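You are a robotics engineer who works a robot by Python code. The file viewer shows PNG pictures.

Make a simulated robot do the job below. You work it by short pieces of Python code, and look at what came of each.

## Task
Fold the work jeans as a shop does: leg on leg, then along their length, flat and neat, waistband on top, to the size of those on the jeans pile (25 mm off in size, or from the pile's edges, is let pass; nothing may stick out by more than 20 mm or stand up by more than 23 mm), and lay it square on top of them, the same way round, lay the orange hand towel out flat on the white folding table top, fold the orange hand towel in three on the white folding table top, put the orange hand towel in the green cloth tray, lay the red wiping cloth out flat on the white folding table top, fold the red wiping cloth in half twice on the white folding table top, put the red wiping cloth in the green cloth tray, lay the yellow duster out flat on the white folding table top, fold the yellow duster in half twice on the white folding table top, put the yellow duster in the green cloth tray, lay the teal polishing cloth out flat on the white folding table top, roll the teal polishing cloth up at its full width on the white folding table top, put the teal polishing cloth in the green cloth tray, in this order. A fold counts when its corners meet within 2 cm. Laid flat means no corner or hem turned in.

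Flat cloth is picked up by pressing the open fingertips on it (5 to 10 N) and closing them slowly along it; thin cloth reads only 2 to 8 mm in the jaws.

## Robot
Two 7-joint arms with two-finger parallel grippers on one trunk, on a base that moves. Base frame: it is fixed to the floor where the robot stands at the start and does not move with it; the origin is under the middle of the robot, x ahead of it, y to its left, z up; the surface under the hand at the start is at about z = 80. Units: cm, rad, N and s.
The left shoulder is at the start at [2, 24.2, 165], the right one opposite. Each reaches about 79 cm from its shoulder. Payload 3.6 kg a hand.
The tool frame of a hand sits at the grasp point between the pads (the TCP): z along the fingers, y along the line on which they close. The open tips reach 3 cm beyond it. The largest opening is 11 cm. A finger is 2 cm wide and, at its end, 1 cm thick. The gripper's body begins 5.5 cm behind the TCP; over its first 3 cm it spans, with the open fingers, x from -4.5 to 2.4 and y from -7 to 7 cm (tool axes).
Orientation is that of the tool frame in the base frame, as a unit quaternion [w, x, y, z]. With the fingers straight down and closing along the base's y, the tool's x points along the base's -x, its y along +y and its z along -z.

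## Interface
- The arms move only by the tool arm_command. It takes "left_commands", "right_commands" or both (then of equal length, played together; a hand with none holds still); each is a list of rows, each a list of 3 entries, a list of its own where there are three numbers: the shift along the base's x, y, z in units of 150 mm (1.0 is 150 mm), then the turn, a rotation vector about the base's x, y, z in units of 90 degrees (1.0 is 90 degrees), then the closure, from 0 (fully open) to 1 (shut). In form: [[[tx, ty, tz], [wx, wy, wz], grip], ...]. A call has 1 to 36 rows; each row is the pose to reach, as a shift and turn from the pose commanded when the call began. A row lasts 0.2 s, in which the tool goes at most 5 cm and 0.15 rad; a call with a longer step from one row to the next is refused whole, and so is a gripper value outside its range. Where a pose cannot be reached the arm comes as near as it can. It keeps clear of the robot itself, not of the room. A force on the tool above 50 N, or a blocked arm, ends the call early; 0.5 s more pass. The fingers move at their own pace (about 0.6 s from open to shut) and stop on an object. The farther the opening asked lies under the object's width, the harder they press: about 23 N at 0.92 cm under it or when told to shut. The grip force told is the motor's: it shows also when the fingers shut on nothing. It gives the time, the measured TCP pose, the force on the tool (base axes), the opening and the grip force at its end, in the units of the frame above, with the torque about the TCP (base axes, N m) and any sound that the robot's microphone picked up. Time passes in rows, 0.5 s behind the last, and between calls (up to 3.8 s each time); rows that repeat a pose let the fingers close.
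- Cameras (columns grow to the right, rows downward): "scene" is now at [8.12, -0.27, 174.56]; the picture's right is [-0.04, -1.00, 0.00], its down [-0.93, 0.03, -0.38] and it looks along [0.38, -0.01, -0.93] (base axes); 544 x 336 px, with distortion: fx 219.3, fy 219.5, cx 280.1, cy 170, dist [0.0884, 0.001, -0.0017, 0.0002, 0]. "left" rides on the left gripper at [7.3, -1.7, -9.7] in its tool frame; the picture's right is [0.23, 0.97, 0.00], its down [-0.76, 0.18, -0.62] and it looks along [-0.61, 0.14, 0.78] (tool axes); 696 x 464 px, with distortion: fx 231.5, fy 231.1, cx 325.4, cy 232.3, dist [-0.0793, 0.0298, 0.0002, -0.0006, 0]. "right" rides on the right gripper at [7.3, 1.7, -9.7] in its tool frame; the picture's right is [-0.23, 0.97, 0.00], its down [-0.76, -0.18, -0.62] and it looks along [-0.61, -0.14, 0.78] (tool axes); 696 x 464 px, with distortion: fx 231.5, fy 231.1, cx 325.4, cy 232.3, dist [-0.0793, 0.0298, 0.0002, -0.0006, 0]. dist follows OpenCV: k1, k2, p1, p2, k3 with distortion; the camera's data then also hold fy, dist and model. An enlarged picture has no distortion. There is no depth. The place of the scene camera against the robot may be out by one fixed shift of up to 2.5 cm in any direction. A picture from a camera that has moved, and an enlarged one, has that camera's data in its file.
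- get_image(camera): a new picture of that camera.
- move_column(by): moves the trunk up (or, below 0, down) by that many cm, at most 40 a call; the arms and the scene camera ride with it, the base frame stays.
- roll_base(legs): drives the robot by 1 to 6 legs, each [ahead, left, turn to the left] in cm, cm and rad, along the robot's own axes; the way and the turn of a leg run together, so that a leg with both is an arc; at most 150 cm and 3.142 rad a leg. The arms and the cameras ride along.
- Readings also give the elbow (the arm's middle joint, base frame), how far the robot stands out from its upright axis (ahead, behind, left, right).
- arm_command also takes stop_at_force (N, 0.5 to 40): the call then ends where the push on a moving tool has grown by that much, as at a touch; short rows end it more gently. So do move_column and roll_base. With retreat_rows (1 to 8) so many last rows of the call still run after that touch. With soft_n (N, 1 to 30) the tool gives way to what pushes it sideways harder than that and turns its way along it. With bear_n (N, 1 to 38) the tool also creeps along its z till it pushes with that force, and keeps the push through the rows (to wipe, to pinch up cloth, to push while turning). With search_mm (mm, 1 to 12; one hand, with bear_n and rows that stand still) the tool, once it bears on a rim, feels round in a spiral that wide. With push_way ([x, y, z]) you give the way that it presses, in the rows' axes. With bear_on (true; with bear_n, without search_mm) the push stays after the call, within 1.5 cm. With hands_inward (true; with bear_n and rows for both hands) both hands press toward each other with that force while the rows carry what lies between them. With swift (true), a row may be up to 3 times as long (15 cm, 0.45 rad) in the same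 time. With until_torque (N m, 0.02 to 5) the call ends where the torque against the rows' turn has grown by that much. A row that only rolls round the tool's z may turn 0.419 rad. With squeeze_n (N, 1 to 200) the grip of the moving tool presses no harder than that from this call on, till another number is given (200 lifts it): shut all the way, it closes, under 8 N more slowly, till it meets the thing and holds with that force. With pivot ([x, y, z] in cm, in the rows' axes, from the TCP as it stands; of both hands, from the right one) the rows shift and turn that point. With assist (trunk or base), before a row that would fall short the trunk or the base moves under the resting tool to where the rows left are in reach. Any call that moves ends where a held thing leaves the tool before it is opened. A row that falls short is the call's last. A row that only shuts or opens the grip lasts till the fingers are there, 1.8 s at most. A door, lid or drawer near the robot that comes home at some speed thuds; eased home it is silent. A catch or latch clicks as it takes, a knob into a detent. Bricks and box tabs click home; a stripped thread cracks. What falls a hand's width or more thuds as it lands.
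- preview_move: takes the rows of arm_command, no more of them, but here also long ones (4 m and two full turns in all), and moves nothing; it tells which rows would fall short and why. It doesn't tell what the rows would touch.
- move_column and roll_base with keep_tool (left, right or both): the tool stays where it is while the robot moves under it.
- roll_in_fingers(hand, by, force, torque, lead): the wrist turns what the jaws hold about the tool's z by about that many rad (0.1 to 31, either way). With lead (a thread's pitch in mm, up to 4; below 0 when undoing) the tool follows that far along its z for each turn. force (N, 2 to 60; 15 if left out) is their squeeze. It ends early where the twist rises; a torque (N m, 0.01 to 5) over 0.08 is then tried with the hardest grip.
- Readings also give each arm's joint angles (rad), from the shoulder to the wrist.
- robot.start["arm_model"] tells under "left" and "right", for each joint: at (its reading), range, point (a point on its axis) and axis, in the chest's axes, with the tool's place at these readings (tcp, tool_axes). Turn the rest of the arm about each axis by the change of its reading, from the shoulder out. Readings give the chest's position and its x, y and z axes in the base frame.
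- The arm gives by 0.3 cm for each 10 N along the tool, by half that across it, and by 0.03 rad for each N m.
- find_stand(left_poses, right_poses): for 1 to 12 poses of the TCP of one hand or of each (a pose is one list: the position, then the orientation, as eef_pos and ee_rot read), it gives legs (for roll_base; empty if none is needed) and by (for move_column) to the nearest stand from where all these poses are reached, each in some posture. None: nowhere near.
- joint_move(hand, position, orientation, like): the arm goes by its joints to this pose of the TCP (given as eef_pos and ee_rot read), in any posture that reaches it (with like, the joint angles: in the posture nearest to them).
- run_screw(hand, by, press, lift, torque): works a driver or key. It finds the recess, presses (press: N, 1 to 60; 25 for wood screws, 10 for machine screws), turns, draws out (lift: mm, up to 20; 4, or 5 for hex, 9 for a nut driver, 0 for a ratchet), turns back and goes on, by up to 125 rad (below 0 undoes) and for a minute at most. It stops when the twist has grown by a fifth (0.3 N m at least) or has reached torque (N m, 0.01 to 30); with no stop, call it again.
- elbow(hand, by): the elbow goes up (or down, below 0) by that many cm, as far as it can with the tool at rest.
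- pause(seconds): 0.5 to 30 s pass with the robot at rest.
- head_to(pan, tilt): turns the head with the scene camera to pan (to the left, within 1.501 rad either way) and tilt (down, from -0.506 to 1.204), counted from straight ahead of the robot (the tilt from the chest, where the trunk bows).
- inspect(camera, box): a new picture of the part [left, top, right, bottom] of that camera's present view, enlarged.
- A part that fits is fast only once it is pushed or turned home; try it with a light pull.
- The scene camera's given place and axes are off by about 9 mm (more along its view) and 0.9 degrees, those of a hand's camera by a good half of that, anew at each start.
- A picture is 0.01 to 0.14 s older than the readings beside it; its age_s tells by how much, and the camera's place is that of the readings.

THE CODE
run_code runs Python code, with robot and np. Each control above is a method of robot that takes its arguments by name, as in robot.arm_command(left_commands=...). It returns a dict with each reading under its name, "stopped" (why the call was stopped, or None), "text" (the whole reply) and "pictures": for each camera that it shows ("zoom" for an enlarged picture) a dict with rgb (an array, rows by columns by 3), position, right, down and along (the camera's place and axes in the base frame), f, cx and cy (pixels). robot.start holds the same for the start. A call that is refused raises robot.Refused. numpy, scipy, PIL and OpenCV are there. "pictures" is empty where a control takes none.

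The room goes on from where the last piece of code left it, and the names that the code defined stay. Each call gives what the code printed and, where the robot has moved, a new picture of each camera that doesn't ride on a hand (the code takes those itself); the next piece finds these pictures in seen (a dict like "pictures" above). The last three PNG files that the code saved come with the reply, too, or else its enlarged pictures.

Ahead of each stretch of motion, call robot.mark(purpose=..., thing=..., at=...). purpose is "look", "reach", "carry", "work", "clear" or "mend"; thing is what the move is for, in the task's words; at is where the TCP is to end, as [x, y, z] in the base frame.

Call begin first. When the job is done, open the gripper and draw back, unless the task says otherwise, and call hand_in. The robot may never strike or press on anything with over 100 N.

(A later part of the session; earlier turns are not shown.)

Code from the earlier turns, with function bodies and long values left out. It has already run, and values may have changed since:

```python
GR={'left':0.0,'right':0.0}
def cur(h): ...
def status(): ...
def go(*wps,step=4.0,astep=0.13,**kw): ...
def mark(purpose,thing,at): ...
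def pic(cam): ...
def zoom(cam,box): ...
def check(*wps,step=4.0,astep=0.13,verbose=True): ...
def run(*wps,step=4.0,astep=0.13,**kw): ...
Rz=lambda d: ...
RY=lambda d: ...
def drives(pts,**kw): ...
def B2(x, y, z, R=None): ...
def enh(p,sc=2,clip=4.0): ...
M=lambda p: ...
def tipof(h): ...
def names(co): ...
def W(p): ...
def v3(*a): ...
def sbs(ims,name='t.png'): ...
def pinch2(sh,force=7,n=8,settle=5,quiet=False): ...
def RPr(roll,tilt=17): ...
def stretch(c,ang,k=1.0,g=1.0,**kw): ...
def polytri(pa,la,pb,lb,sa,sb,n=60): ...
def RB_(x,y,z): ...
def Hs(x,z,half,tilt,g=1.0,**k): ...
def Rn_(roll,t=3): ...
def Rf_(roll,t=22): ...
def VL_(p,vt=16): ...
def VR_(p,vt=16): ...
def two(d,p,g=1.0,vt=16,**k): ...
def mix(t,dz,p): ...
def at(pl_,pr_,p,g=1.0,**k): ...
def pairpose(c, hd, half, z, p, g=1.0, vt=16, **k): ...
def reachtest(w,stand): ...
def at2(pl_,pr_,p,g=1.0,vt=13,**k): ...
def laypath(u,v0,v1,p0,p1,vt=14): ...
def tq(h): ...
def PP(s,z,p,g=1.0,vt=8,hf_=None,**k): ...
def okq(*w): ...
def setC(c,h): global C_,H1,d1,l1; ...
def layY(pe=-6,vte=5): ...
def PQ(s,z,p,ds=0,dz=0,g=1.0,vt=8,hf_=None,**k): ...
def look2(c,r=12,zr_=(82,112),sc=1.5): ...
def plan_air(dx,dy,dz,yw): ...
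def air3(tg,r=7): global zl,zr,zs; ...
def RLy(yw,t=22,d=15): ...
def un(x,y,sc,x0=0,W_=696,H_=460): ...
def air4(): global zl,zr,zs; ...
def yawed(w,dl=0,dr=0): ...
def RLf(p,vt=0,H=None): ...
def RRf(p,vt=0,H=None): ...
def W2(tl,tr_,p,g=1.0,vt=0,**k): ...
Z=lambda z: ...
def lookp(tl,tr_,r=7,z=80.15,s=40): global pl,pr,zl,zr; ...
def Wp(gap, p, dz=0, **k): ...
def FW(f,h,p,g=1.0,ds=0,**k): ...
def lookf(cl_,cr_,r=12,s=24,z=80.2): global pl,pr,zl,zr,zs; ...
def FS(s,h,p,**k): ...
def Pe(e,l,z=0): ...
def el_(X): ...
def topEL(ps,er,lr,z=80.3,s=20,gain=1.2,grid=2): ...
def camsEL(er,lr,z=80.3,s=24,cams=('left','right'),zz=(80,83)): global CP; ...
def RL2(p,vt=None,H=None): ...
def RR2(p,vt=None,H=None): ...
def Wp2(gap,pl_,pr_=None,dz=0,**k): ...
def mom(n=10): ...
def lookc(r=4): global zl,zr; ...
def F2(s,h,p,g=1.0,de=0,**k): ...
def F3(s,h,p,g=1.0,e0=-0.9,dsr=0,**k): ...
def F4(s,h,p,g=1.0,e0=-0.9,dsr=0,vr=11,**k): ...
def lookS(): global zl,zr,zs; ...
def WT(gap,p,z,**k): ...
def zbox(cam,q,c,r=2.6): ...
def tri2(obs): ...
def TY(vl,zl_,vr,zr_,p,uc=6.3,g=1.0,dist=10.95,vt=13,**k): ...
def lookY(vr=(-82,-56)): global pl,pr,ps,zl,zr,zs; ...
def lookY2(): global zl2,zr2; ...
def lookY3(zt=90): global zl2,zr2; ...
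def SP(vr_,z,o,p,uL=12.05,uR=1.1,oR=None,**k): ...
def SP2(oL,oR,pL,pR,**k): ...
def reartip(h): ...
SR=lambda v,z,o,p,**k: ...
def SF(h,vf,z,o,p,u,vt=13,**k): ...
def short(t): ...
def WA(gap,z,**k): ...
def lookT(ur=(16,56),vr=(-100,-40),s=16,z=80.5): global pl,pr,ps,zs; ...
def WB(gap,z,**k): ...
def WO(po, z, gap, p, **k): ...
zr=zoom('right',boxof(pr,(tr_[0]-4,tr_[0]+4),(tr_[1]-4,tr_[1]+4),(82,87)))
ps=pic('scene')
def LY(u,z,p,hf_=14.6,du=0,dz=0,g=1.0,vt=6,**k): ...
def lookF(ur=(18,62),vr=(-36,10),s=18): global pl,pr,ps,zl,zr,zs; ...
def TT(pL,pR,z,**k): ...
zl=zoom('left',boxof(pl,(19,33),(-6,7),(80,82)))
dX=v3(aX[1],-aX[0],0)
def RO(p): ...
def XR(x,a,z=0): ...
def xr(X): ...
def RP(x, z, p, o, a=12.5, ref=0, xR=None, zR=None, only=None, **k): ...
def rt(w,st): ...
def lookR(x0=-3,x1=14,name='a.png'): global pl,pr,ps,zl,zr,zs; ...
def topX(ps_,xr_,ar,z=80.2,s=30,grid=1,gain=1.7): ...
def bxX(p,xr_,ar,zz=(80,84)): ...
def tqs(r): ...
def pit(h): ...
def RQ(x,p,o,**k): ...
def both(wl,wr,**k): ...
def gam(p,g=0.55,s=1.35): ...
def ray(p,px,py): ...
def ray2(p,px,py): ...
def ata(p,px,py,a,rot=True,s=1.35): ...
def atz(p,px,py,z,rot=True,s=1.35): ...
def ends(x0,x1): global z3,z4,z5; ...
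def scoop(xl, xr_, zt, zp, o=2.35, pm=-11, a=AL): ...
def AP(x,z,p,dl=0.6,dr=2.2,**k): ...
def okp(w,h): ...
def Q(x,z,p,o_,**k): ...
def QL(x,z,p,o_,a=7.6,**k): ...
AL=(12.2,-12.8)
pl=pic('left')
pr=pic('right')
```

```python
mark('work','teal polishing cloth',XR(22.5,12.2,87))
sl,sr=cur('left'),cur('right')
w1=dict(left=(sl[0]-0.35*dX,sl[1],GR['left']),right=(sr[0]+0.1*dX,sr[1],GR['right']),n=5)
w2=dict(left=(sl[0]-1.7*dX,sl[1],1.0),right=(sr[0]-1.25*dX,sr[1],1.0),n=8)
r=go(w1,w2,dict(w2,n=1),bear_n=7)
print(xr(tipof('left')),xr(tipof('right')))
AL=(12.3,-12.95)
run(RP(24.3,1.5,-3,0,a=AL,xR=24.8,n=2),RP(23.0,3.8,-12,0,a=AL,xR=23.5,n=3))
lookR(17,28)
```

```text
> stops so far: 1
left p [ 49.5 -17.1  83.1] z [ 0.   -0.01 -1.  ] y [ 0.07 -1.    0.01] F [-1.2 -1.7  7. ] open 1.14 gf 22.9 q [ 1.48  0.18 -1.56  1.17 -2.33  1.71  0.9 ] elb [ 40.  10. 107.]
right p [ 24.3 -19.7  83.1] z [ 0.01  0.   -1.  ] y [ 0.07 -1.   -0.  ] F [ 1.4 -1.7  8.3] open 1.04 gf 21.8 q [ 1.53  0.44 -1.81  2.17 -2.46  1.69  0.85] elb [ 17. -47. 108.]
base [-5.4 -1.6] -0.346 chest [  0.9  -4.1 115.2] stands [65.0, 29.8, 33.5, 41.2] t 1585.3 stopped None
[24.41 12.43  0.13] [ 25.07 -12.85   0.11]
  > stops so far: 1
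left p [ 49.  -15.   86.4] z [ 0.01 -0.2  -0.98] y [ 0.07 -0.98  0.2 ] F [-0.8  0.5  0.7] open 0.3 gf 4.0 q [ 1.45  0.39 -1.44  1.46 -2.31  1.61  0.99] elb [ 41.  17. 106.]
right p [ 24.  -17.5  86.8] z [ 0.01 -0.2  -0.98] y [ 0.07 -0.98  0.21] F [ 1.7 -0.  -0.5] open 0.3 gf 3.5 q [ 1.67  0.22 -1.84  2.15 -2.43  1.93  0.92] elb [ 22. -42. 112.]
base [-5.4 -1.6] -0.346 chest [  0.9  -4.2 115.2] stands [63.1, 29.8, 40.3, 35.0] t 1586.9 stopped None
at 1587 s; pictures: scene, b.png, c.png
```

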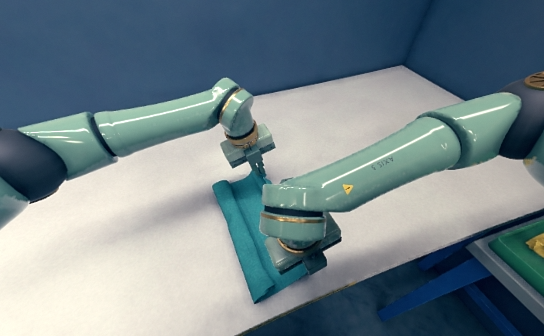

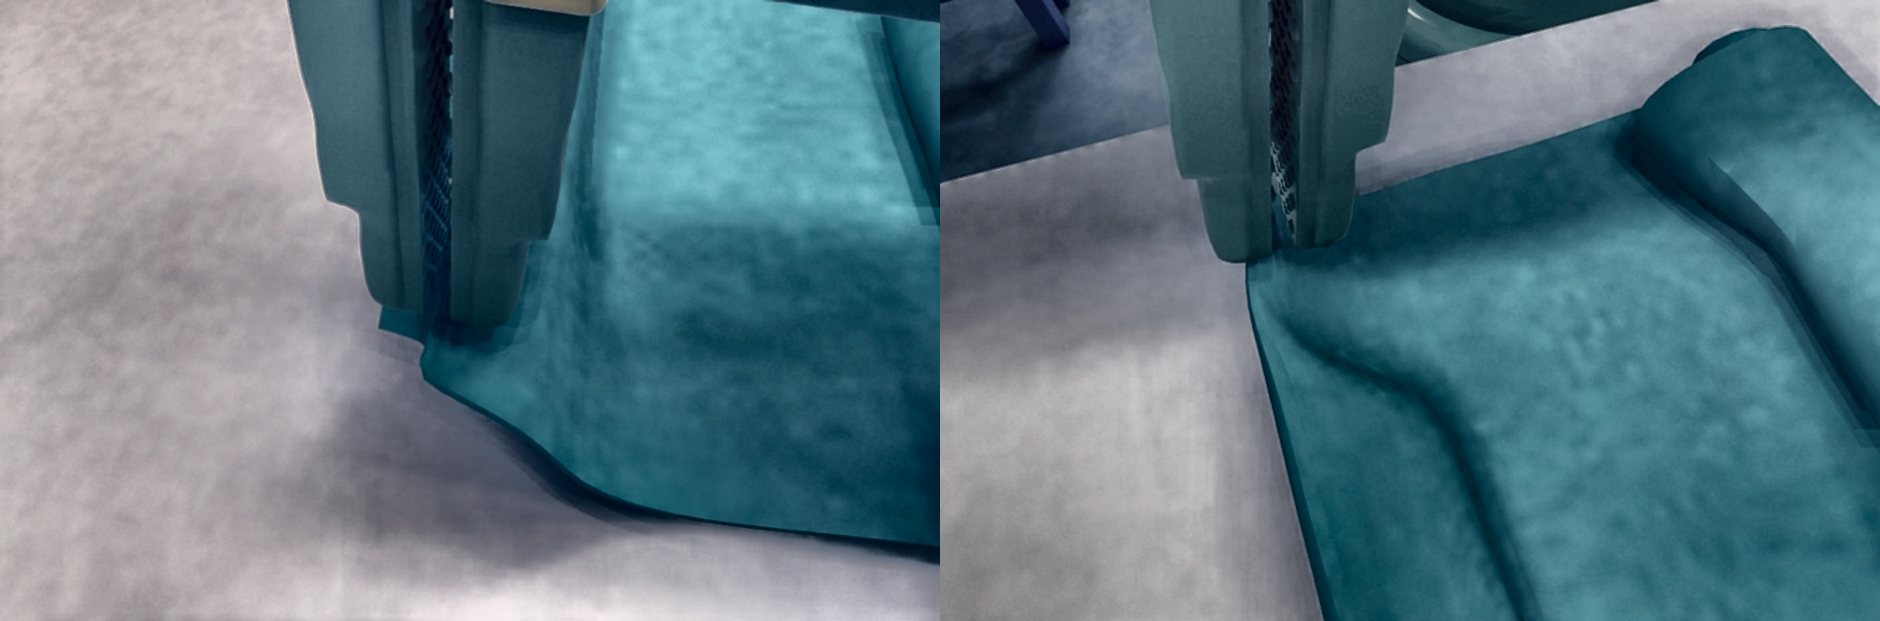

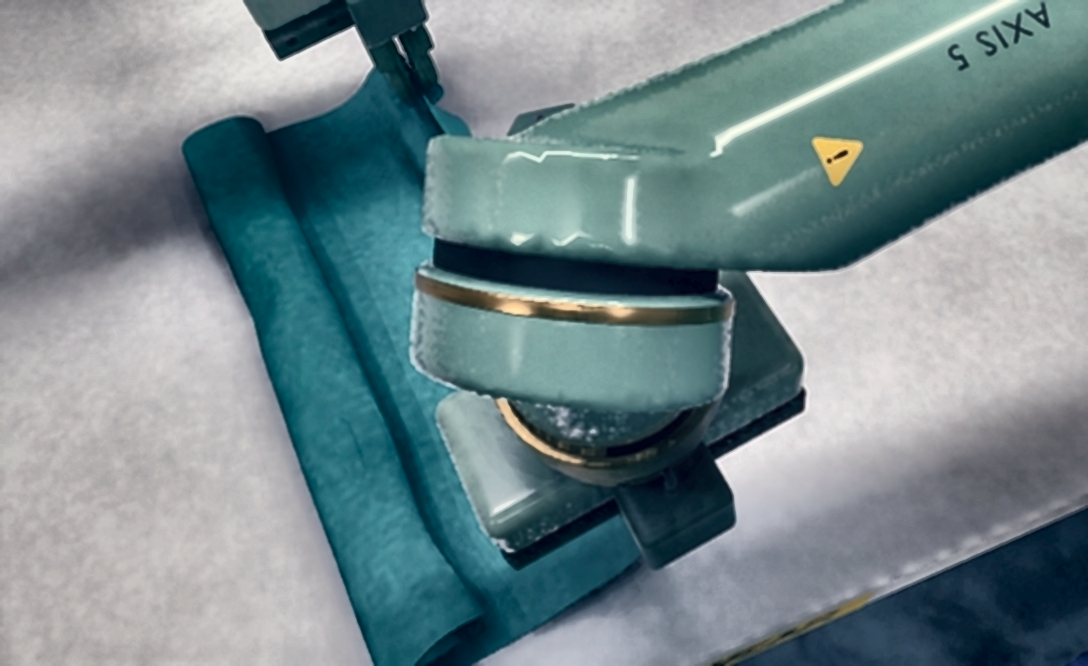

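```python
status()
lookR(6,30)
```

```text
left p [ 49.  -15.   86.4] z [ 0.01 -0.2  -0.98] y [ 0.07 -0.98  0.2 ] F [-0.8  0.5  0.7] open 0.3 gf 4.0 q [ 1.45  0.39 -1.44  1.46 -2.31  1.61  0.99] elb [ 41.  17. 106.]
right p [ 24.  -17.5  86.8] z [ 0.01 -0.2  -0.98] y [ 0.07 -0.98  0.21] F [ 1.7 -0.  -0.5] open 0.3 gf 3.5 q [ 1.67  0.22 -1.84  2.15 -2.43  1.93  0.92] elb [ 22. -42. 112.]
base [-5.4 -1.6] -0.346 chest [  0.9  -4.2 115.2] stands [63.1, 29.8, 40.3, 35.0] t 1586.9 stopped None
at 1587 s; pictures: b.png, c.png
```

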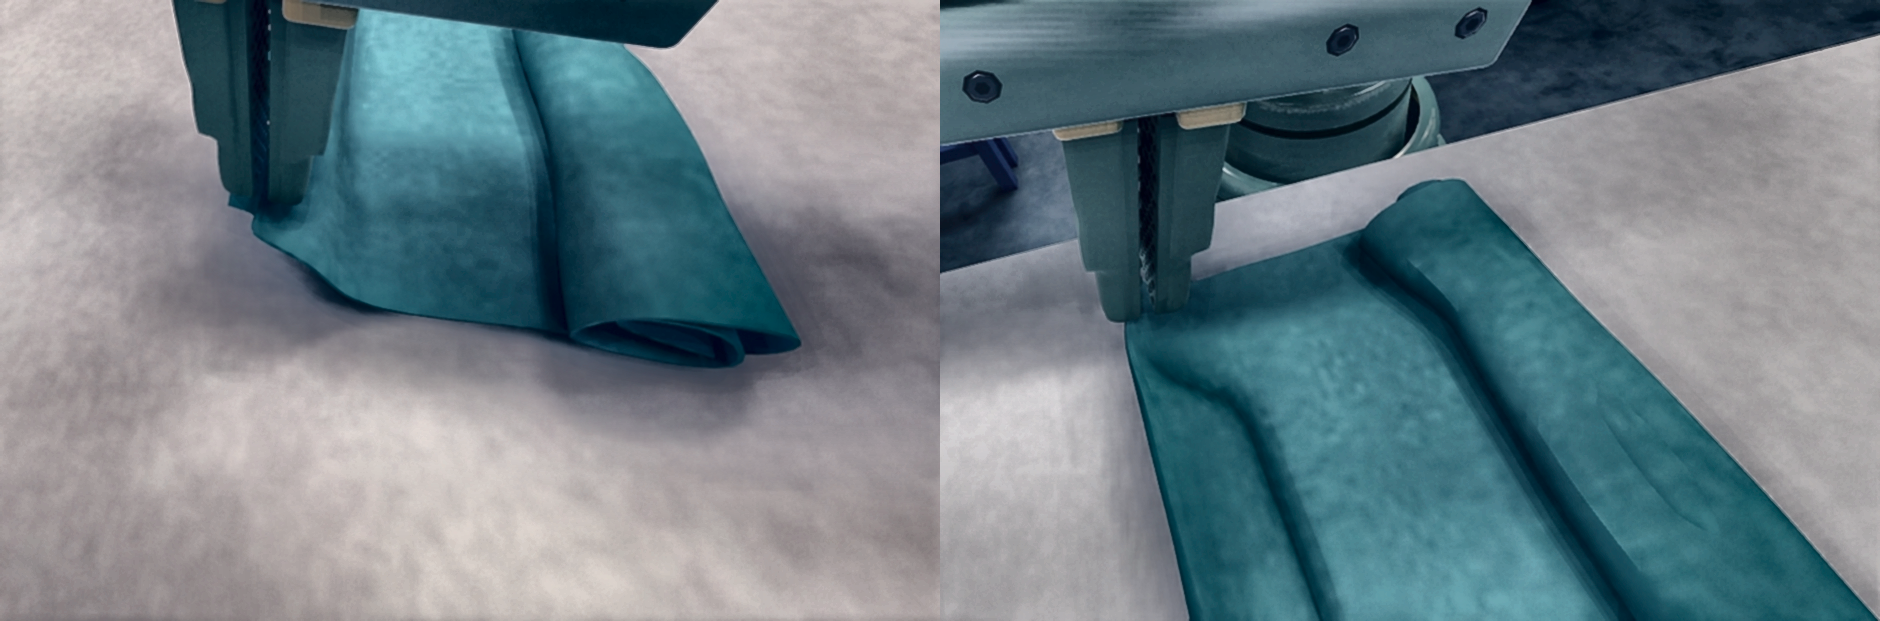

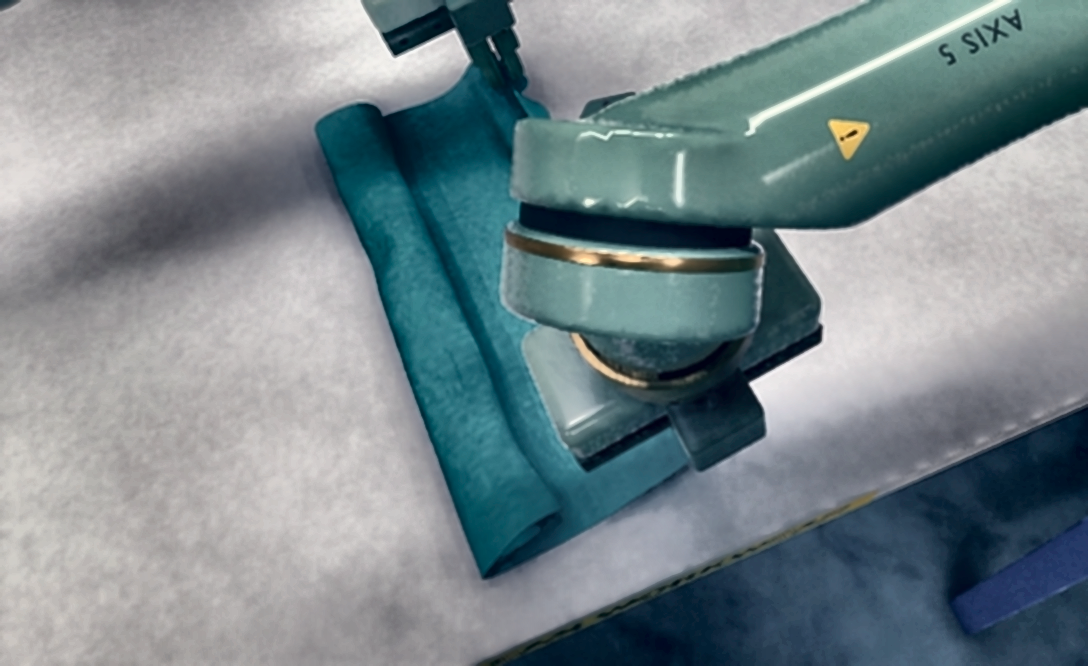

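```python
mark('work','roll the teal polishing cloth up',XR(12,0,88))
w1=RP(20.5,7.0,-12,0,a=(12.5,-13.1),xR=20.8)
w2=RP(16.5,8.6,-12,0,a=(12.6,-13.15),xR=16.7)
w3=RP(13.0,8.3,-12,0,a=(12.6,-13.15))
run(w1,w2,w3,step=2.0)
status(); lookR(4,22)
```

```text
> stops so far: 1
left p [48.8 -5.3 91.2] z [ 0.01 -0.2  -0.98] y [ 0.07 -0.98  0.2 ] F [-3.9  0.1  0.2] open 0.3 gf 4.4 q [ 1.5   0.71 -1.4   1.78 -2.24  1.69  0.95] elb [ 41.  26. 109.]
right p [23.2 -7.2 91.1] z [ 0.01 -0.22 -0.98] y [ 0.07 -0.97  0.22] F [3.8 0.2 0.6] open 0.3 gf 3.6 q [ 1.72 -0.13 -1.72  1.98 -2.33  2.05  1.  ] elb [ 26. -32. 113.]
base [-5.4 -1.6] -0.348 chest [  0.9  -4.1 115.2] stands [59.6, 29.8, 49.2, 30.2] t 1588.9 stopped None
left p [48.8 -5.3 91.2] z [ 0.01 -0.2  -0.98] y [ 0.07 -0.98  0.2 ] F [-3.9  0.1  0.2] open 0.3 gf 4.4 q [ 1.5   0.71 -1.4   1.78 -2.24  1.69  0.95] elb [ 41.  26. 109.]
right p [23.2 -7.2 91.1] z [ 0.01 -0.22 -0.98] y [ 0.07 -0.97  0.22] F [3.8 0.2 0.6] open 0.3 gf 3.6 q [ 1.72 -0.13 -1.72  1.98 -2.33  2.05  1.  ] elb [ 26. -32. 113.]
base [-5.4 -1.6] -0.348 chest [  0.9  -4.1 115.2] stands [59.6, 29.8, 49.2, 30.2] t 1588.9 stopped None
at 1589 s; pictures: scene, b.png, c.png
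```

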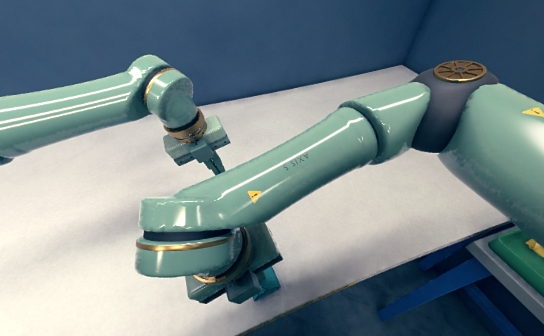

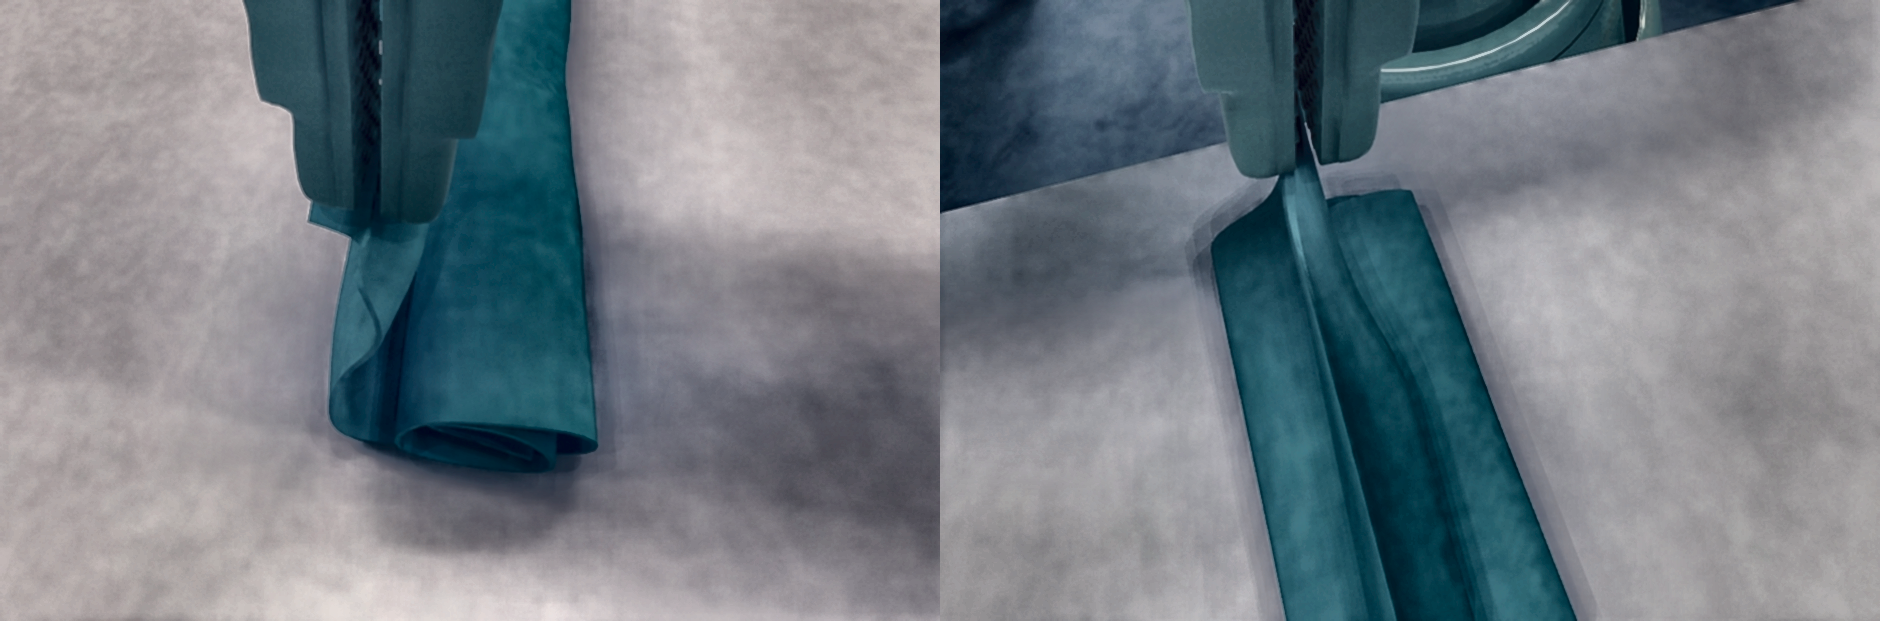

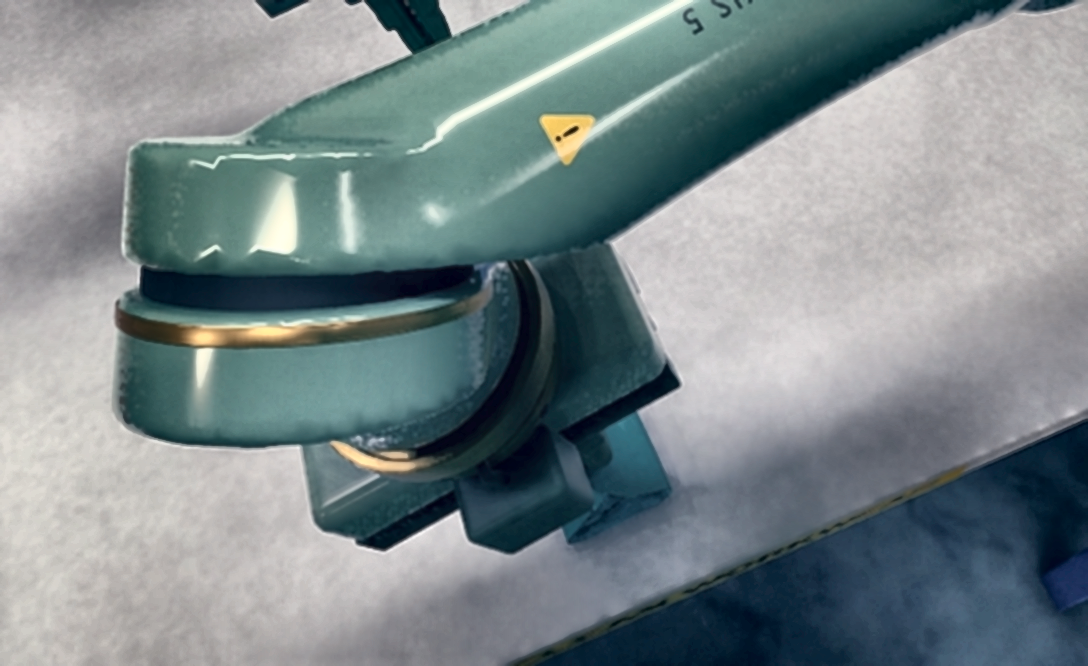

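```python
w1=RP(10.0,6.6,-14,0,a=(12.5,-13.0))
w2=RP(7.6,4.2,-17,0,a=(12.45,-13.0))
print(check(w1,w2,step=2.0))
for x,z,p in((6,1.5,-20),(6,1.5,-25),(6,1.5,-30),(5,1,-15),(5,1,-20),(5,1,-25)): print(x,z,p,okp(RP(x,z,p,0,a=(12.45,-13.0)),'right'),okp(RP(x,z,p,0,a=(12.45,-13.0)),'left'))
run(w1,w2,step=2.0)
status(); lookR(3,18)
```

```text
True
6 1.5 -20 True True
6 1.5 -25 False True
6 1.5 -30 False True
5 1 -15 True True
5 1 -20 False True
5 1 -25 False True
  > stops so far: 1
left p [48.4  0.4 87.1] z [ 0.02 -0.29 -0.96] y [ 0.07 -0.95  0.29] F [-2.6  0.5 -0.7] open 0.3 gf 3.4 q [ 1.33  0.92 -1.34  1.89 -2.21  1.49  0.93] elb [ 37.  33. 107.]
right p [22.8 -1.4 87. ] z [ 0.03 -0.29 -0.96] y [ 0.07 -0.96  0.29] F [ 1.9  0.2 -0.1] open 0.3 gf 3.6 q [ 1.65 -0.37 -1.83  1.74 -2.35  2.04  1.03] elb [ 25. -24. 111.]
base [-5.4 -1.6] -0.346 chest [  0.9  -4.1 115.2] stands [56.7, 29.8, 54.4, 31.1] t 1590.4 stopped None
left p [48.4  0.4 87.1] z [ 0.02 -0.29 -0.96] y [ 0.07 -0.95  0.29] F [-2.6  0.5 -0.7] open 0.3 gf 3.4 q [ 1.33  0.92 -1.34  1.89 -2.21  1.49  0.93] elb [ 37.  33. 107.]
right p [22.8 -1.4 87. ] z [ 0.03 -0.29 -0.96] y [ 0.07 -0.96  0.29] F [ 1.9  0.2 -0.1] open 0.3 gf 3.6 q [ 1.65 -0.37 -1.83  1.74 -2.35  2.04  1.03] elb [ 25. -24. 111.]
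base [-5.4 -1.6] -0.346 chest [  0.9  -4.1 115.2] stands [56.7, 29.8, 54.4, 31.1] t 1590.4 stopped None
at 1590 s; pictures: scene, b.png, c.png
```

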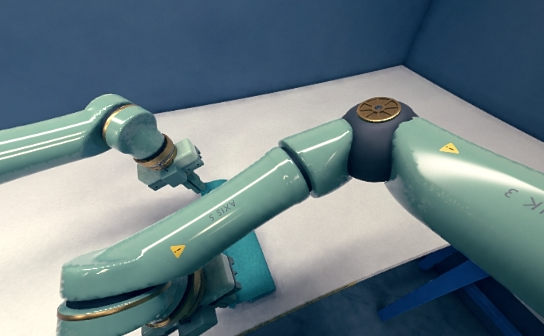

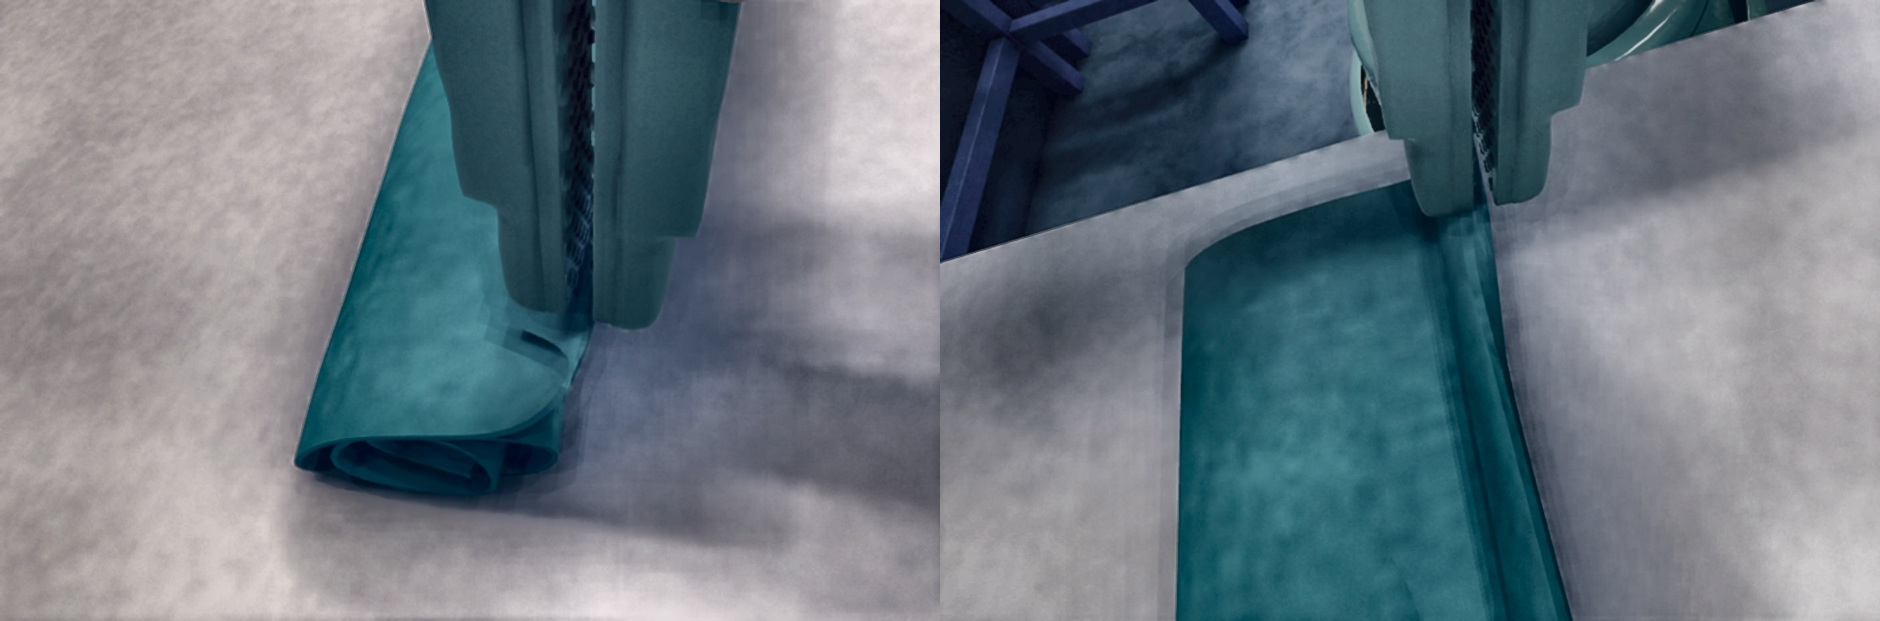

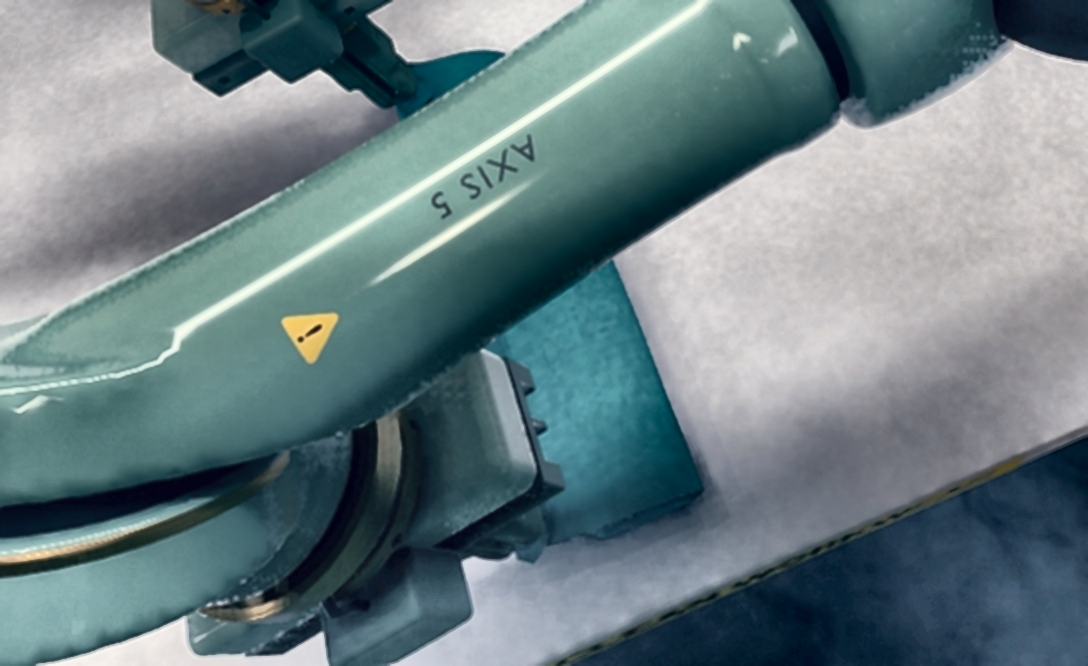

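```python
z3=zoom('left',bxX(pl,(6,17),(12,15.5),(80,85))); enh(z3,1.8,5).rotate(180).save('b.png')
sbs([topX([pl,zl,z3],(4,18),(5,17),z=81.5,s=50),topX([pr,zr],(4,18),(-17,-5),z=81.5,s=50)],'c.png')
print(xr(pl['position']),xr(pr['position']))
```

```text
[ 2.47 19.9  15.7 ] [ 5.26 -5.13 17.73]
at 1590 s; pictures: b.png, c.png
```

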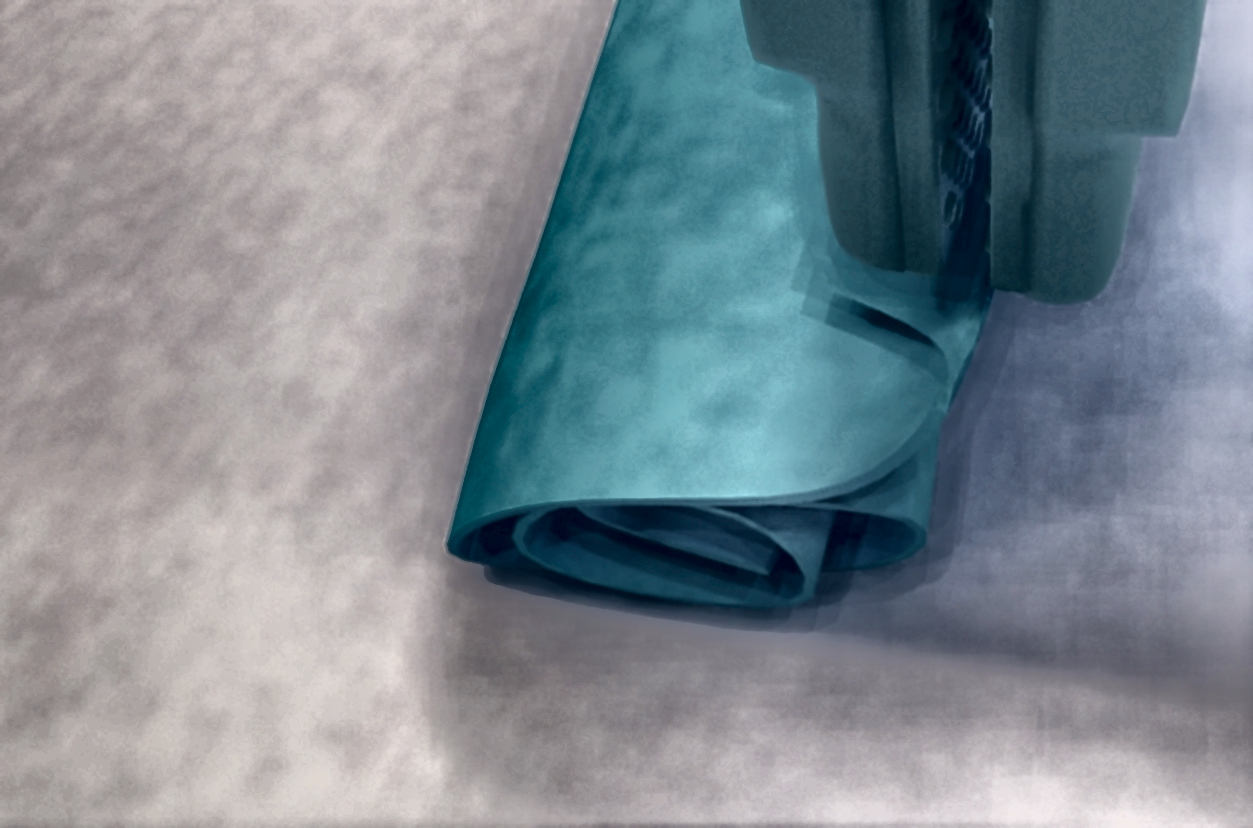

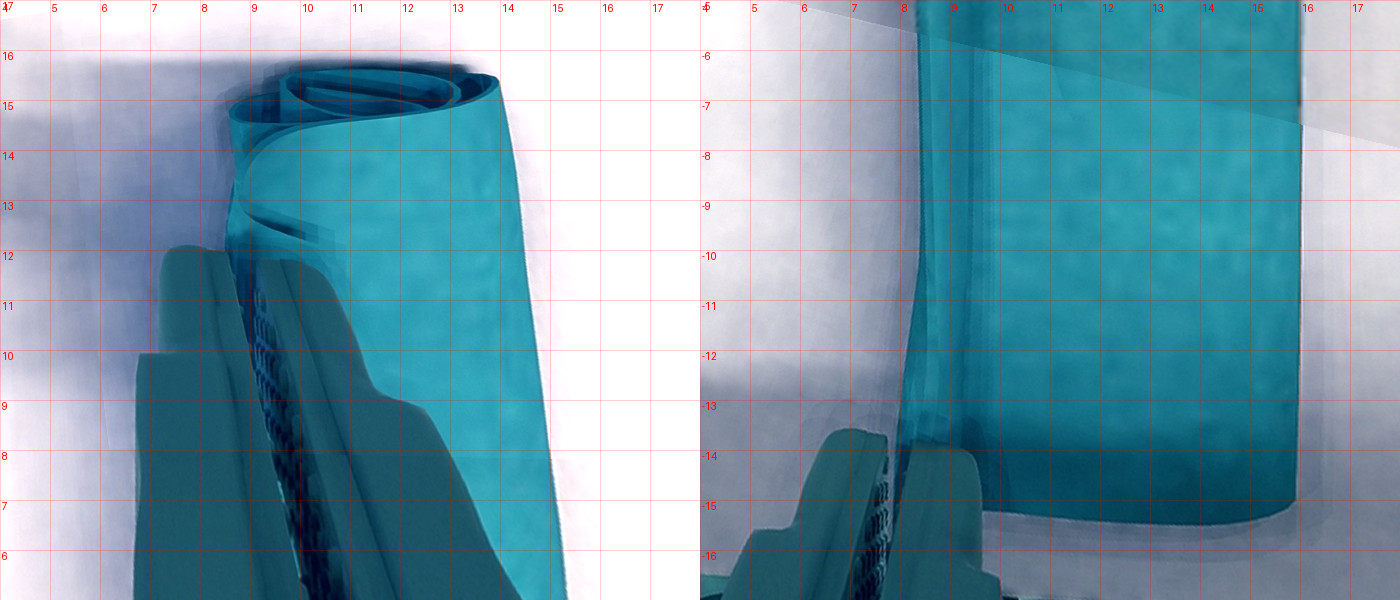

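```python
w1=RP(6.8,2.9,-19,0,a=(12.45,-12.9),xR=6.2)
w2=RP(6.6,1.6,-19,0,a=(12.45,-12.9),xR=5.7)
run(w1,w2,step=1.2)
status(); lookR(3,18)
z3=zoom('left',bxX(pl,(4,17),(12,15.5),(80,85)))
sbs([topX([pl,zl,z3],(2,16),(5,17),z=81.5,s=50),topX([pr,zr],(2,16),(-17,-5),z=81.5,s=50)],'c.png')
```

```text
> stops so far: 1
left p [48.1  1.6 84.5] z [ 0.03 -0.32 -0.95] y [ 0.07 -0.94  0.33] F [-1.1 -0.2  0.1] open 0.29 gf 4.0 q [ 1.25  0.97 -1.33  1.9  -2.2   1.38  0.93] elb [ 36.  34. 106.]
right p [22.8  0.7 84.3] z [ 0.02 -0.33 -0.94] y [ 0.07 -0.94  0.33] F [-0.2  0.8 -0.4] open 0.29 gf 3.7 q [ 1.36 -0.41 -1.76  1.6  -2.82  2.41  0.7 ] elb [ 23. -22. 104.]
base [-5.4 -1.6] -0.346 chest [  1.   -4.3 115.1] stands [55.7, 29.8, 55.4, 31.2] t 1591.6 stopped None
left p [48.1  1.6 84.5] z [ 0.03 -0.32 -0.95] y [ 0.07 -0.94  0.33] F [-1.1 -0.2  0.1] open 0.29 gf 4.0 q [ 1.25  0.97 -1.33  1.9  -2.2   1.38  0.93] elb [ 36.  34. 106.]
right p [22.8  0.7 84.3] z [ 0.02 -0.33 -0.94] y [ 0.07 -0.94  0.33] F [-0.2  0.8 -0.4] open 0.29 gf 3.7 q [ 1.36 -0.41 -1.76  1.6  -2.82  2.41  0.7 ] elb [ 23. -22. 104.]
base [-5.4 -1.6] -0.346 chest [  1.   -4.3 115.1] stands [55.7, 29.8, 55.4, 31.2] t 1591.6 stopped None
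at 1592 s; pictures: scene, b.png, c.png
```

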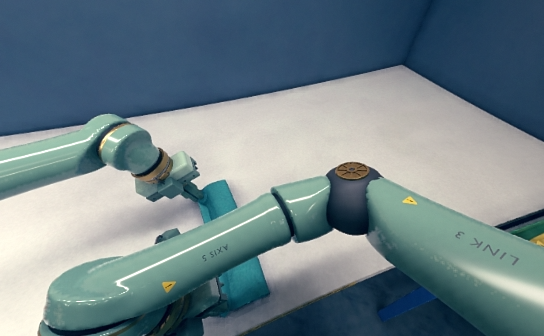

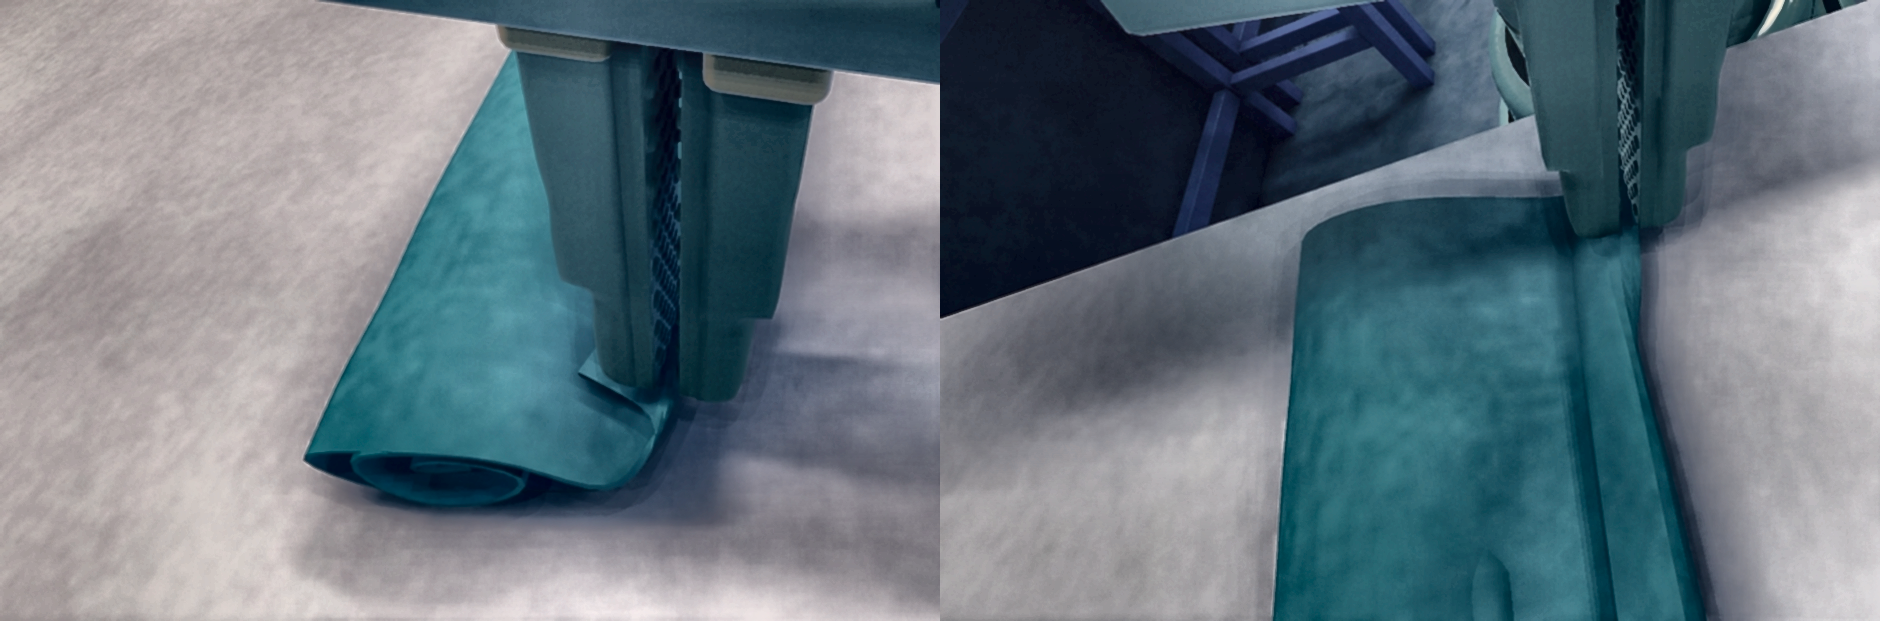

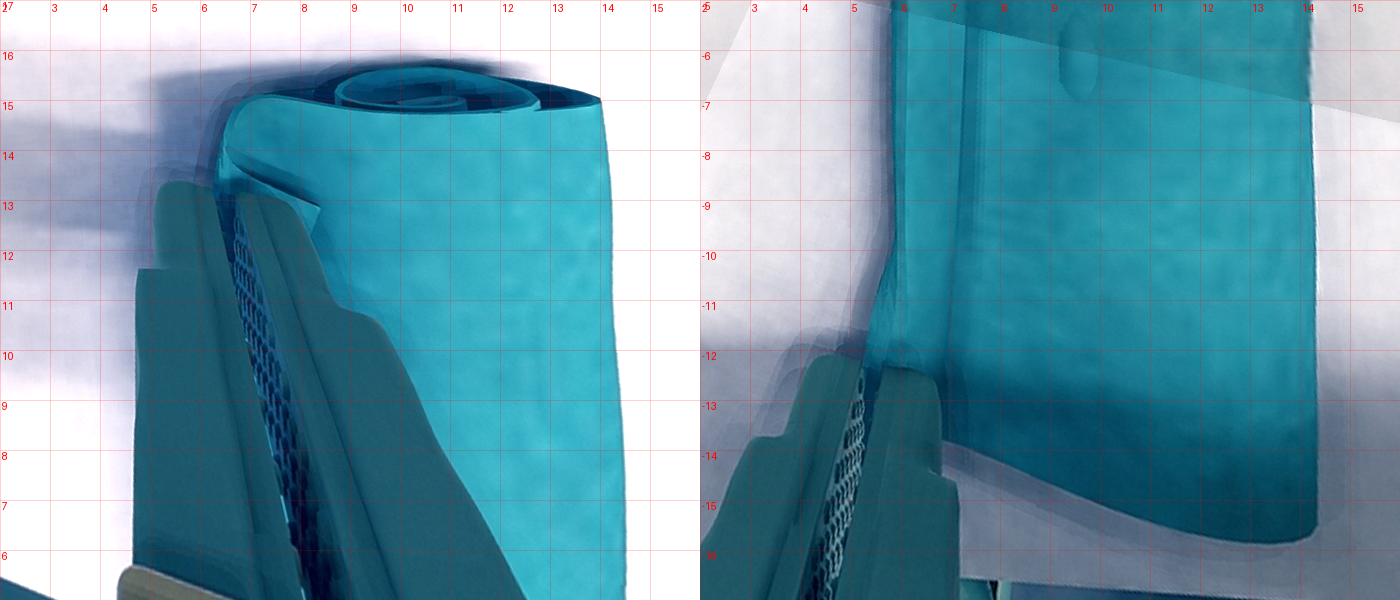

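```python
mark('work','roll the teal polishing cloth up',XR(10,0,90))
w0=RP(6.6,1.7,-19,1.6,a=(12.45,-12.9),xR=5.7,n=2)
w1=RP(5.9,3.6,-14,2.2,a=(12.45,-12.9),xR=5.2)
w2=RP(7.0,6.5,-12,4.5,a=(11,-11.5),xR=6.8)
w3=RP(10.0,7.5,-12,7.5,a=(9.5,-9.5))
run(w0,w1,w2,w3,step=2.0)
status(); lookR(1,17)
z3=zoom('left',bxX(pl,(2,16),(12,15.5),(80,84)))
sbs([topX([pl,zl,z3],(2,16),(5,17),z=81.0,s=50),topX([pr,zr],(2,16),(-17,-5),z=81.0,s=50)],'c.png')
```

```text
> stops so far: 1
left p [45.4 -2.4 90.4] z [ 0.02 -0.2  -0.98] y [ 0.07 -0.98  0.21] F [-0.6  0.1 -0.5] open 7.54 gf 0.0 q [ 1.45  0.82 -1.38  1.97 -2.29  1.69  1.03] elb [ 39.  30. 108.]
right p [26.5 -3.8 90.4] z [ 0.01 -0.2  -0.98] y [ 0.08 -0.98  0.2 ] F [-0.4  0.  -1. ] open 7.5 gf 0.1 q [ 1.6  -0.22 -1.66  1.77 -2.48  2.18  0.8 ] elb [ 25. -29. 110.]
base [-5.4 -1.6] -0.346 chest [  1.   -4.2 115.3] stands [55.2, 29.8, 51.8, 30.5] t 1593.7 stopped None
left p [45.4 -2.4 90.4] z [ 0.02 -0.2  -0.98] y [ 0.07 -0.98  0.21] F [-0.6  0.1 -0.5] open 7.54 gf 0.0 q [ 1.45  0.82 -1.38  1.97 -2.29  1.69  1.03] elb [ 39.  30. 108.]
right p [26.5 -3.8 90.4] z [ 0.01 -0.2  -0.98] y [ 0.08 -0.98  0.2 ] F [-0.4  0.  -1. ] open 7.5 gf 0.1 q [ 1.6  -0.22 -1.66  1.77 -2.48  2.18  0.8 ] elb [ 25. -29. 110.]
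base [-5.4 -1.6] -0.346 chest [  1.   -4.2 115.3] stands [55.2, 29.8, 51.8, 30.5] t 1593.7 stopped None
at 1594 s; pictures: scene, b.png, c.png
```

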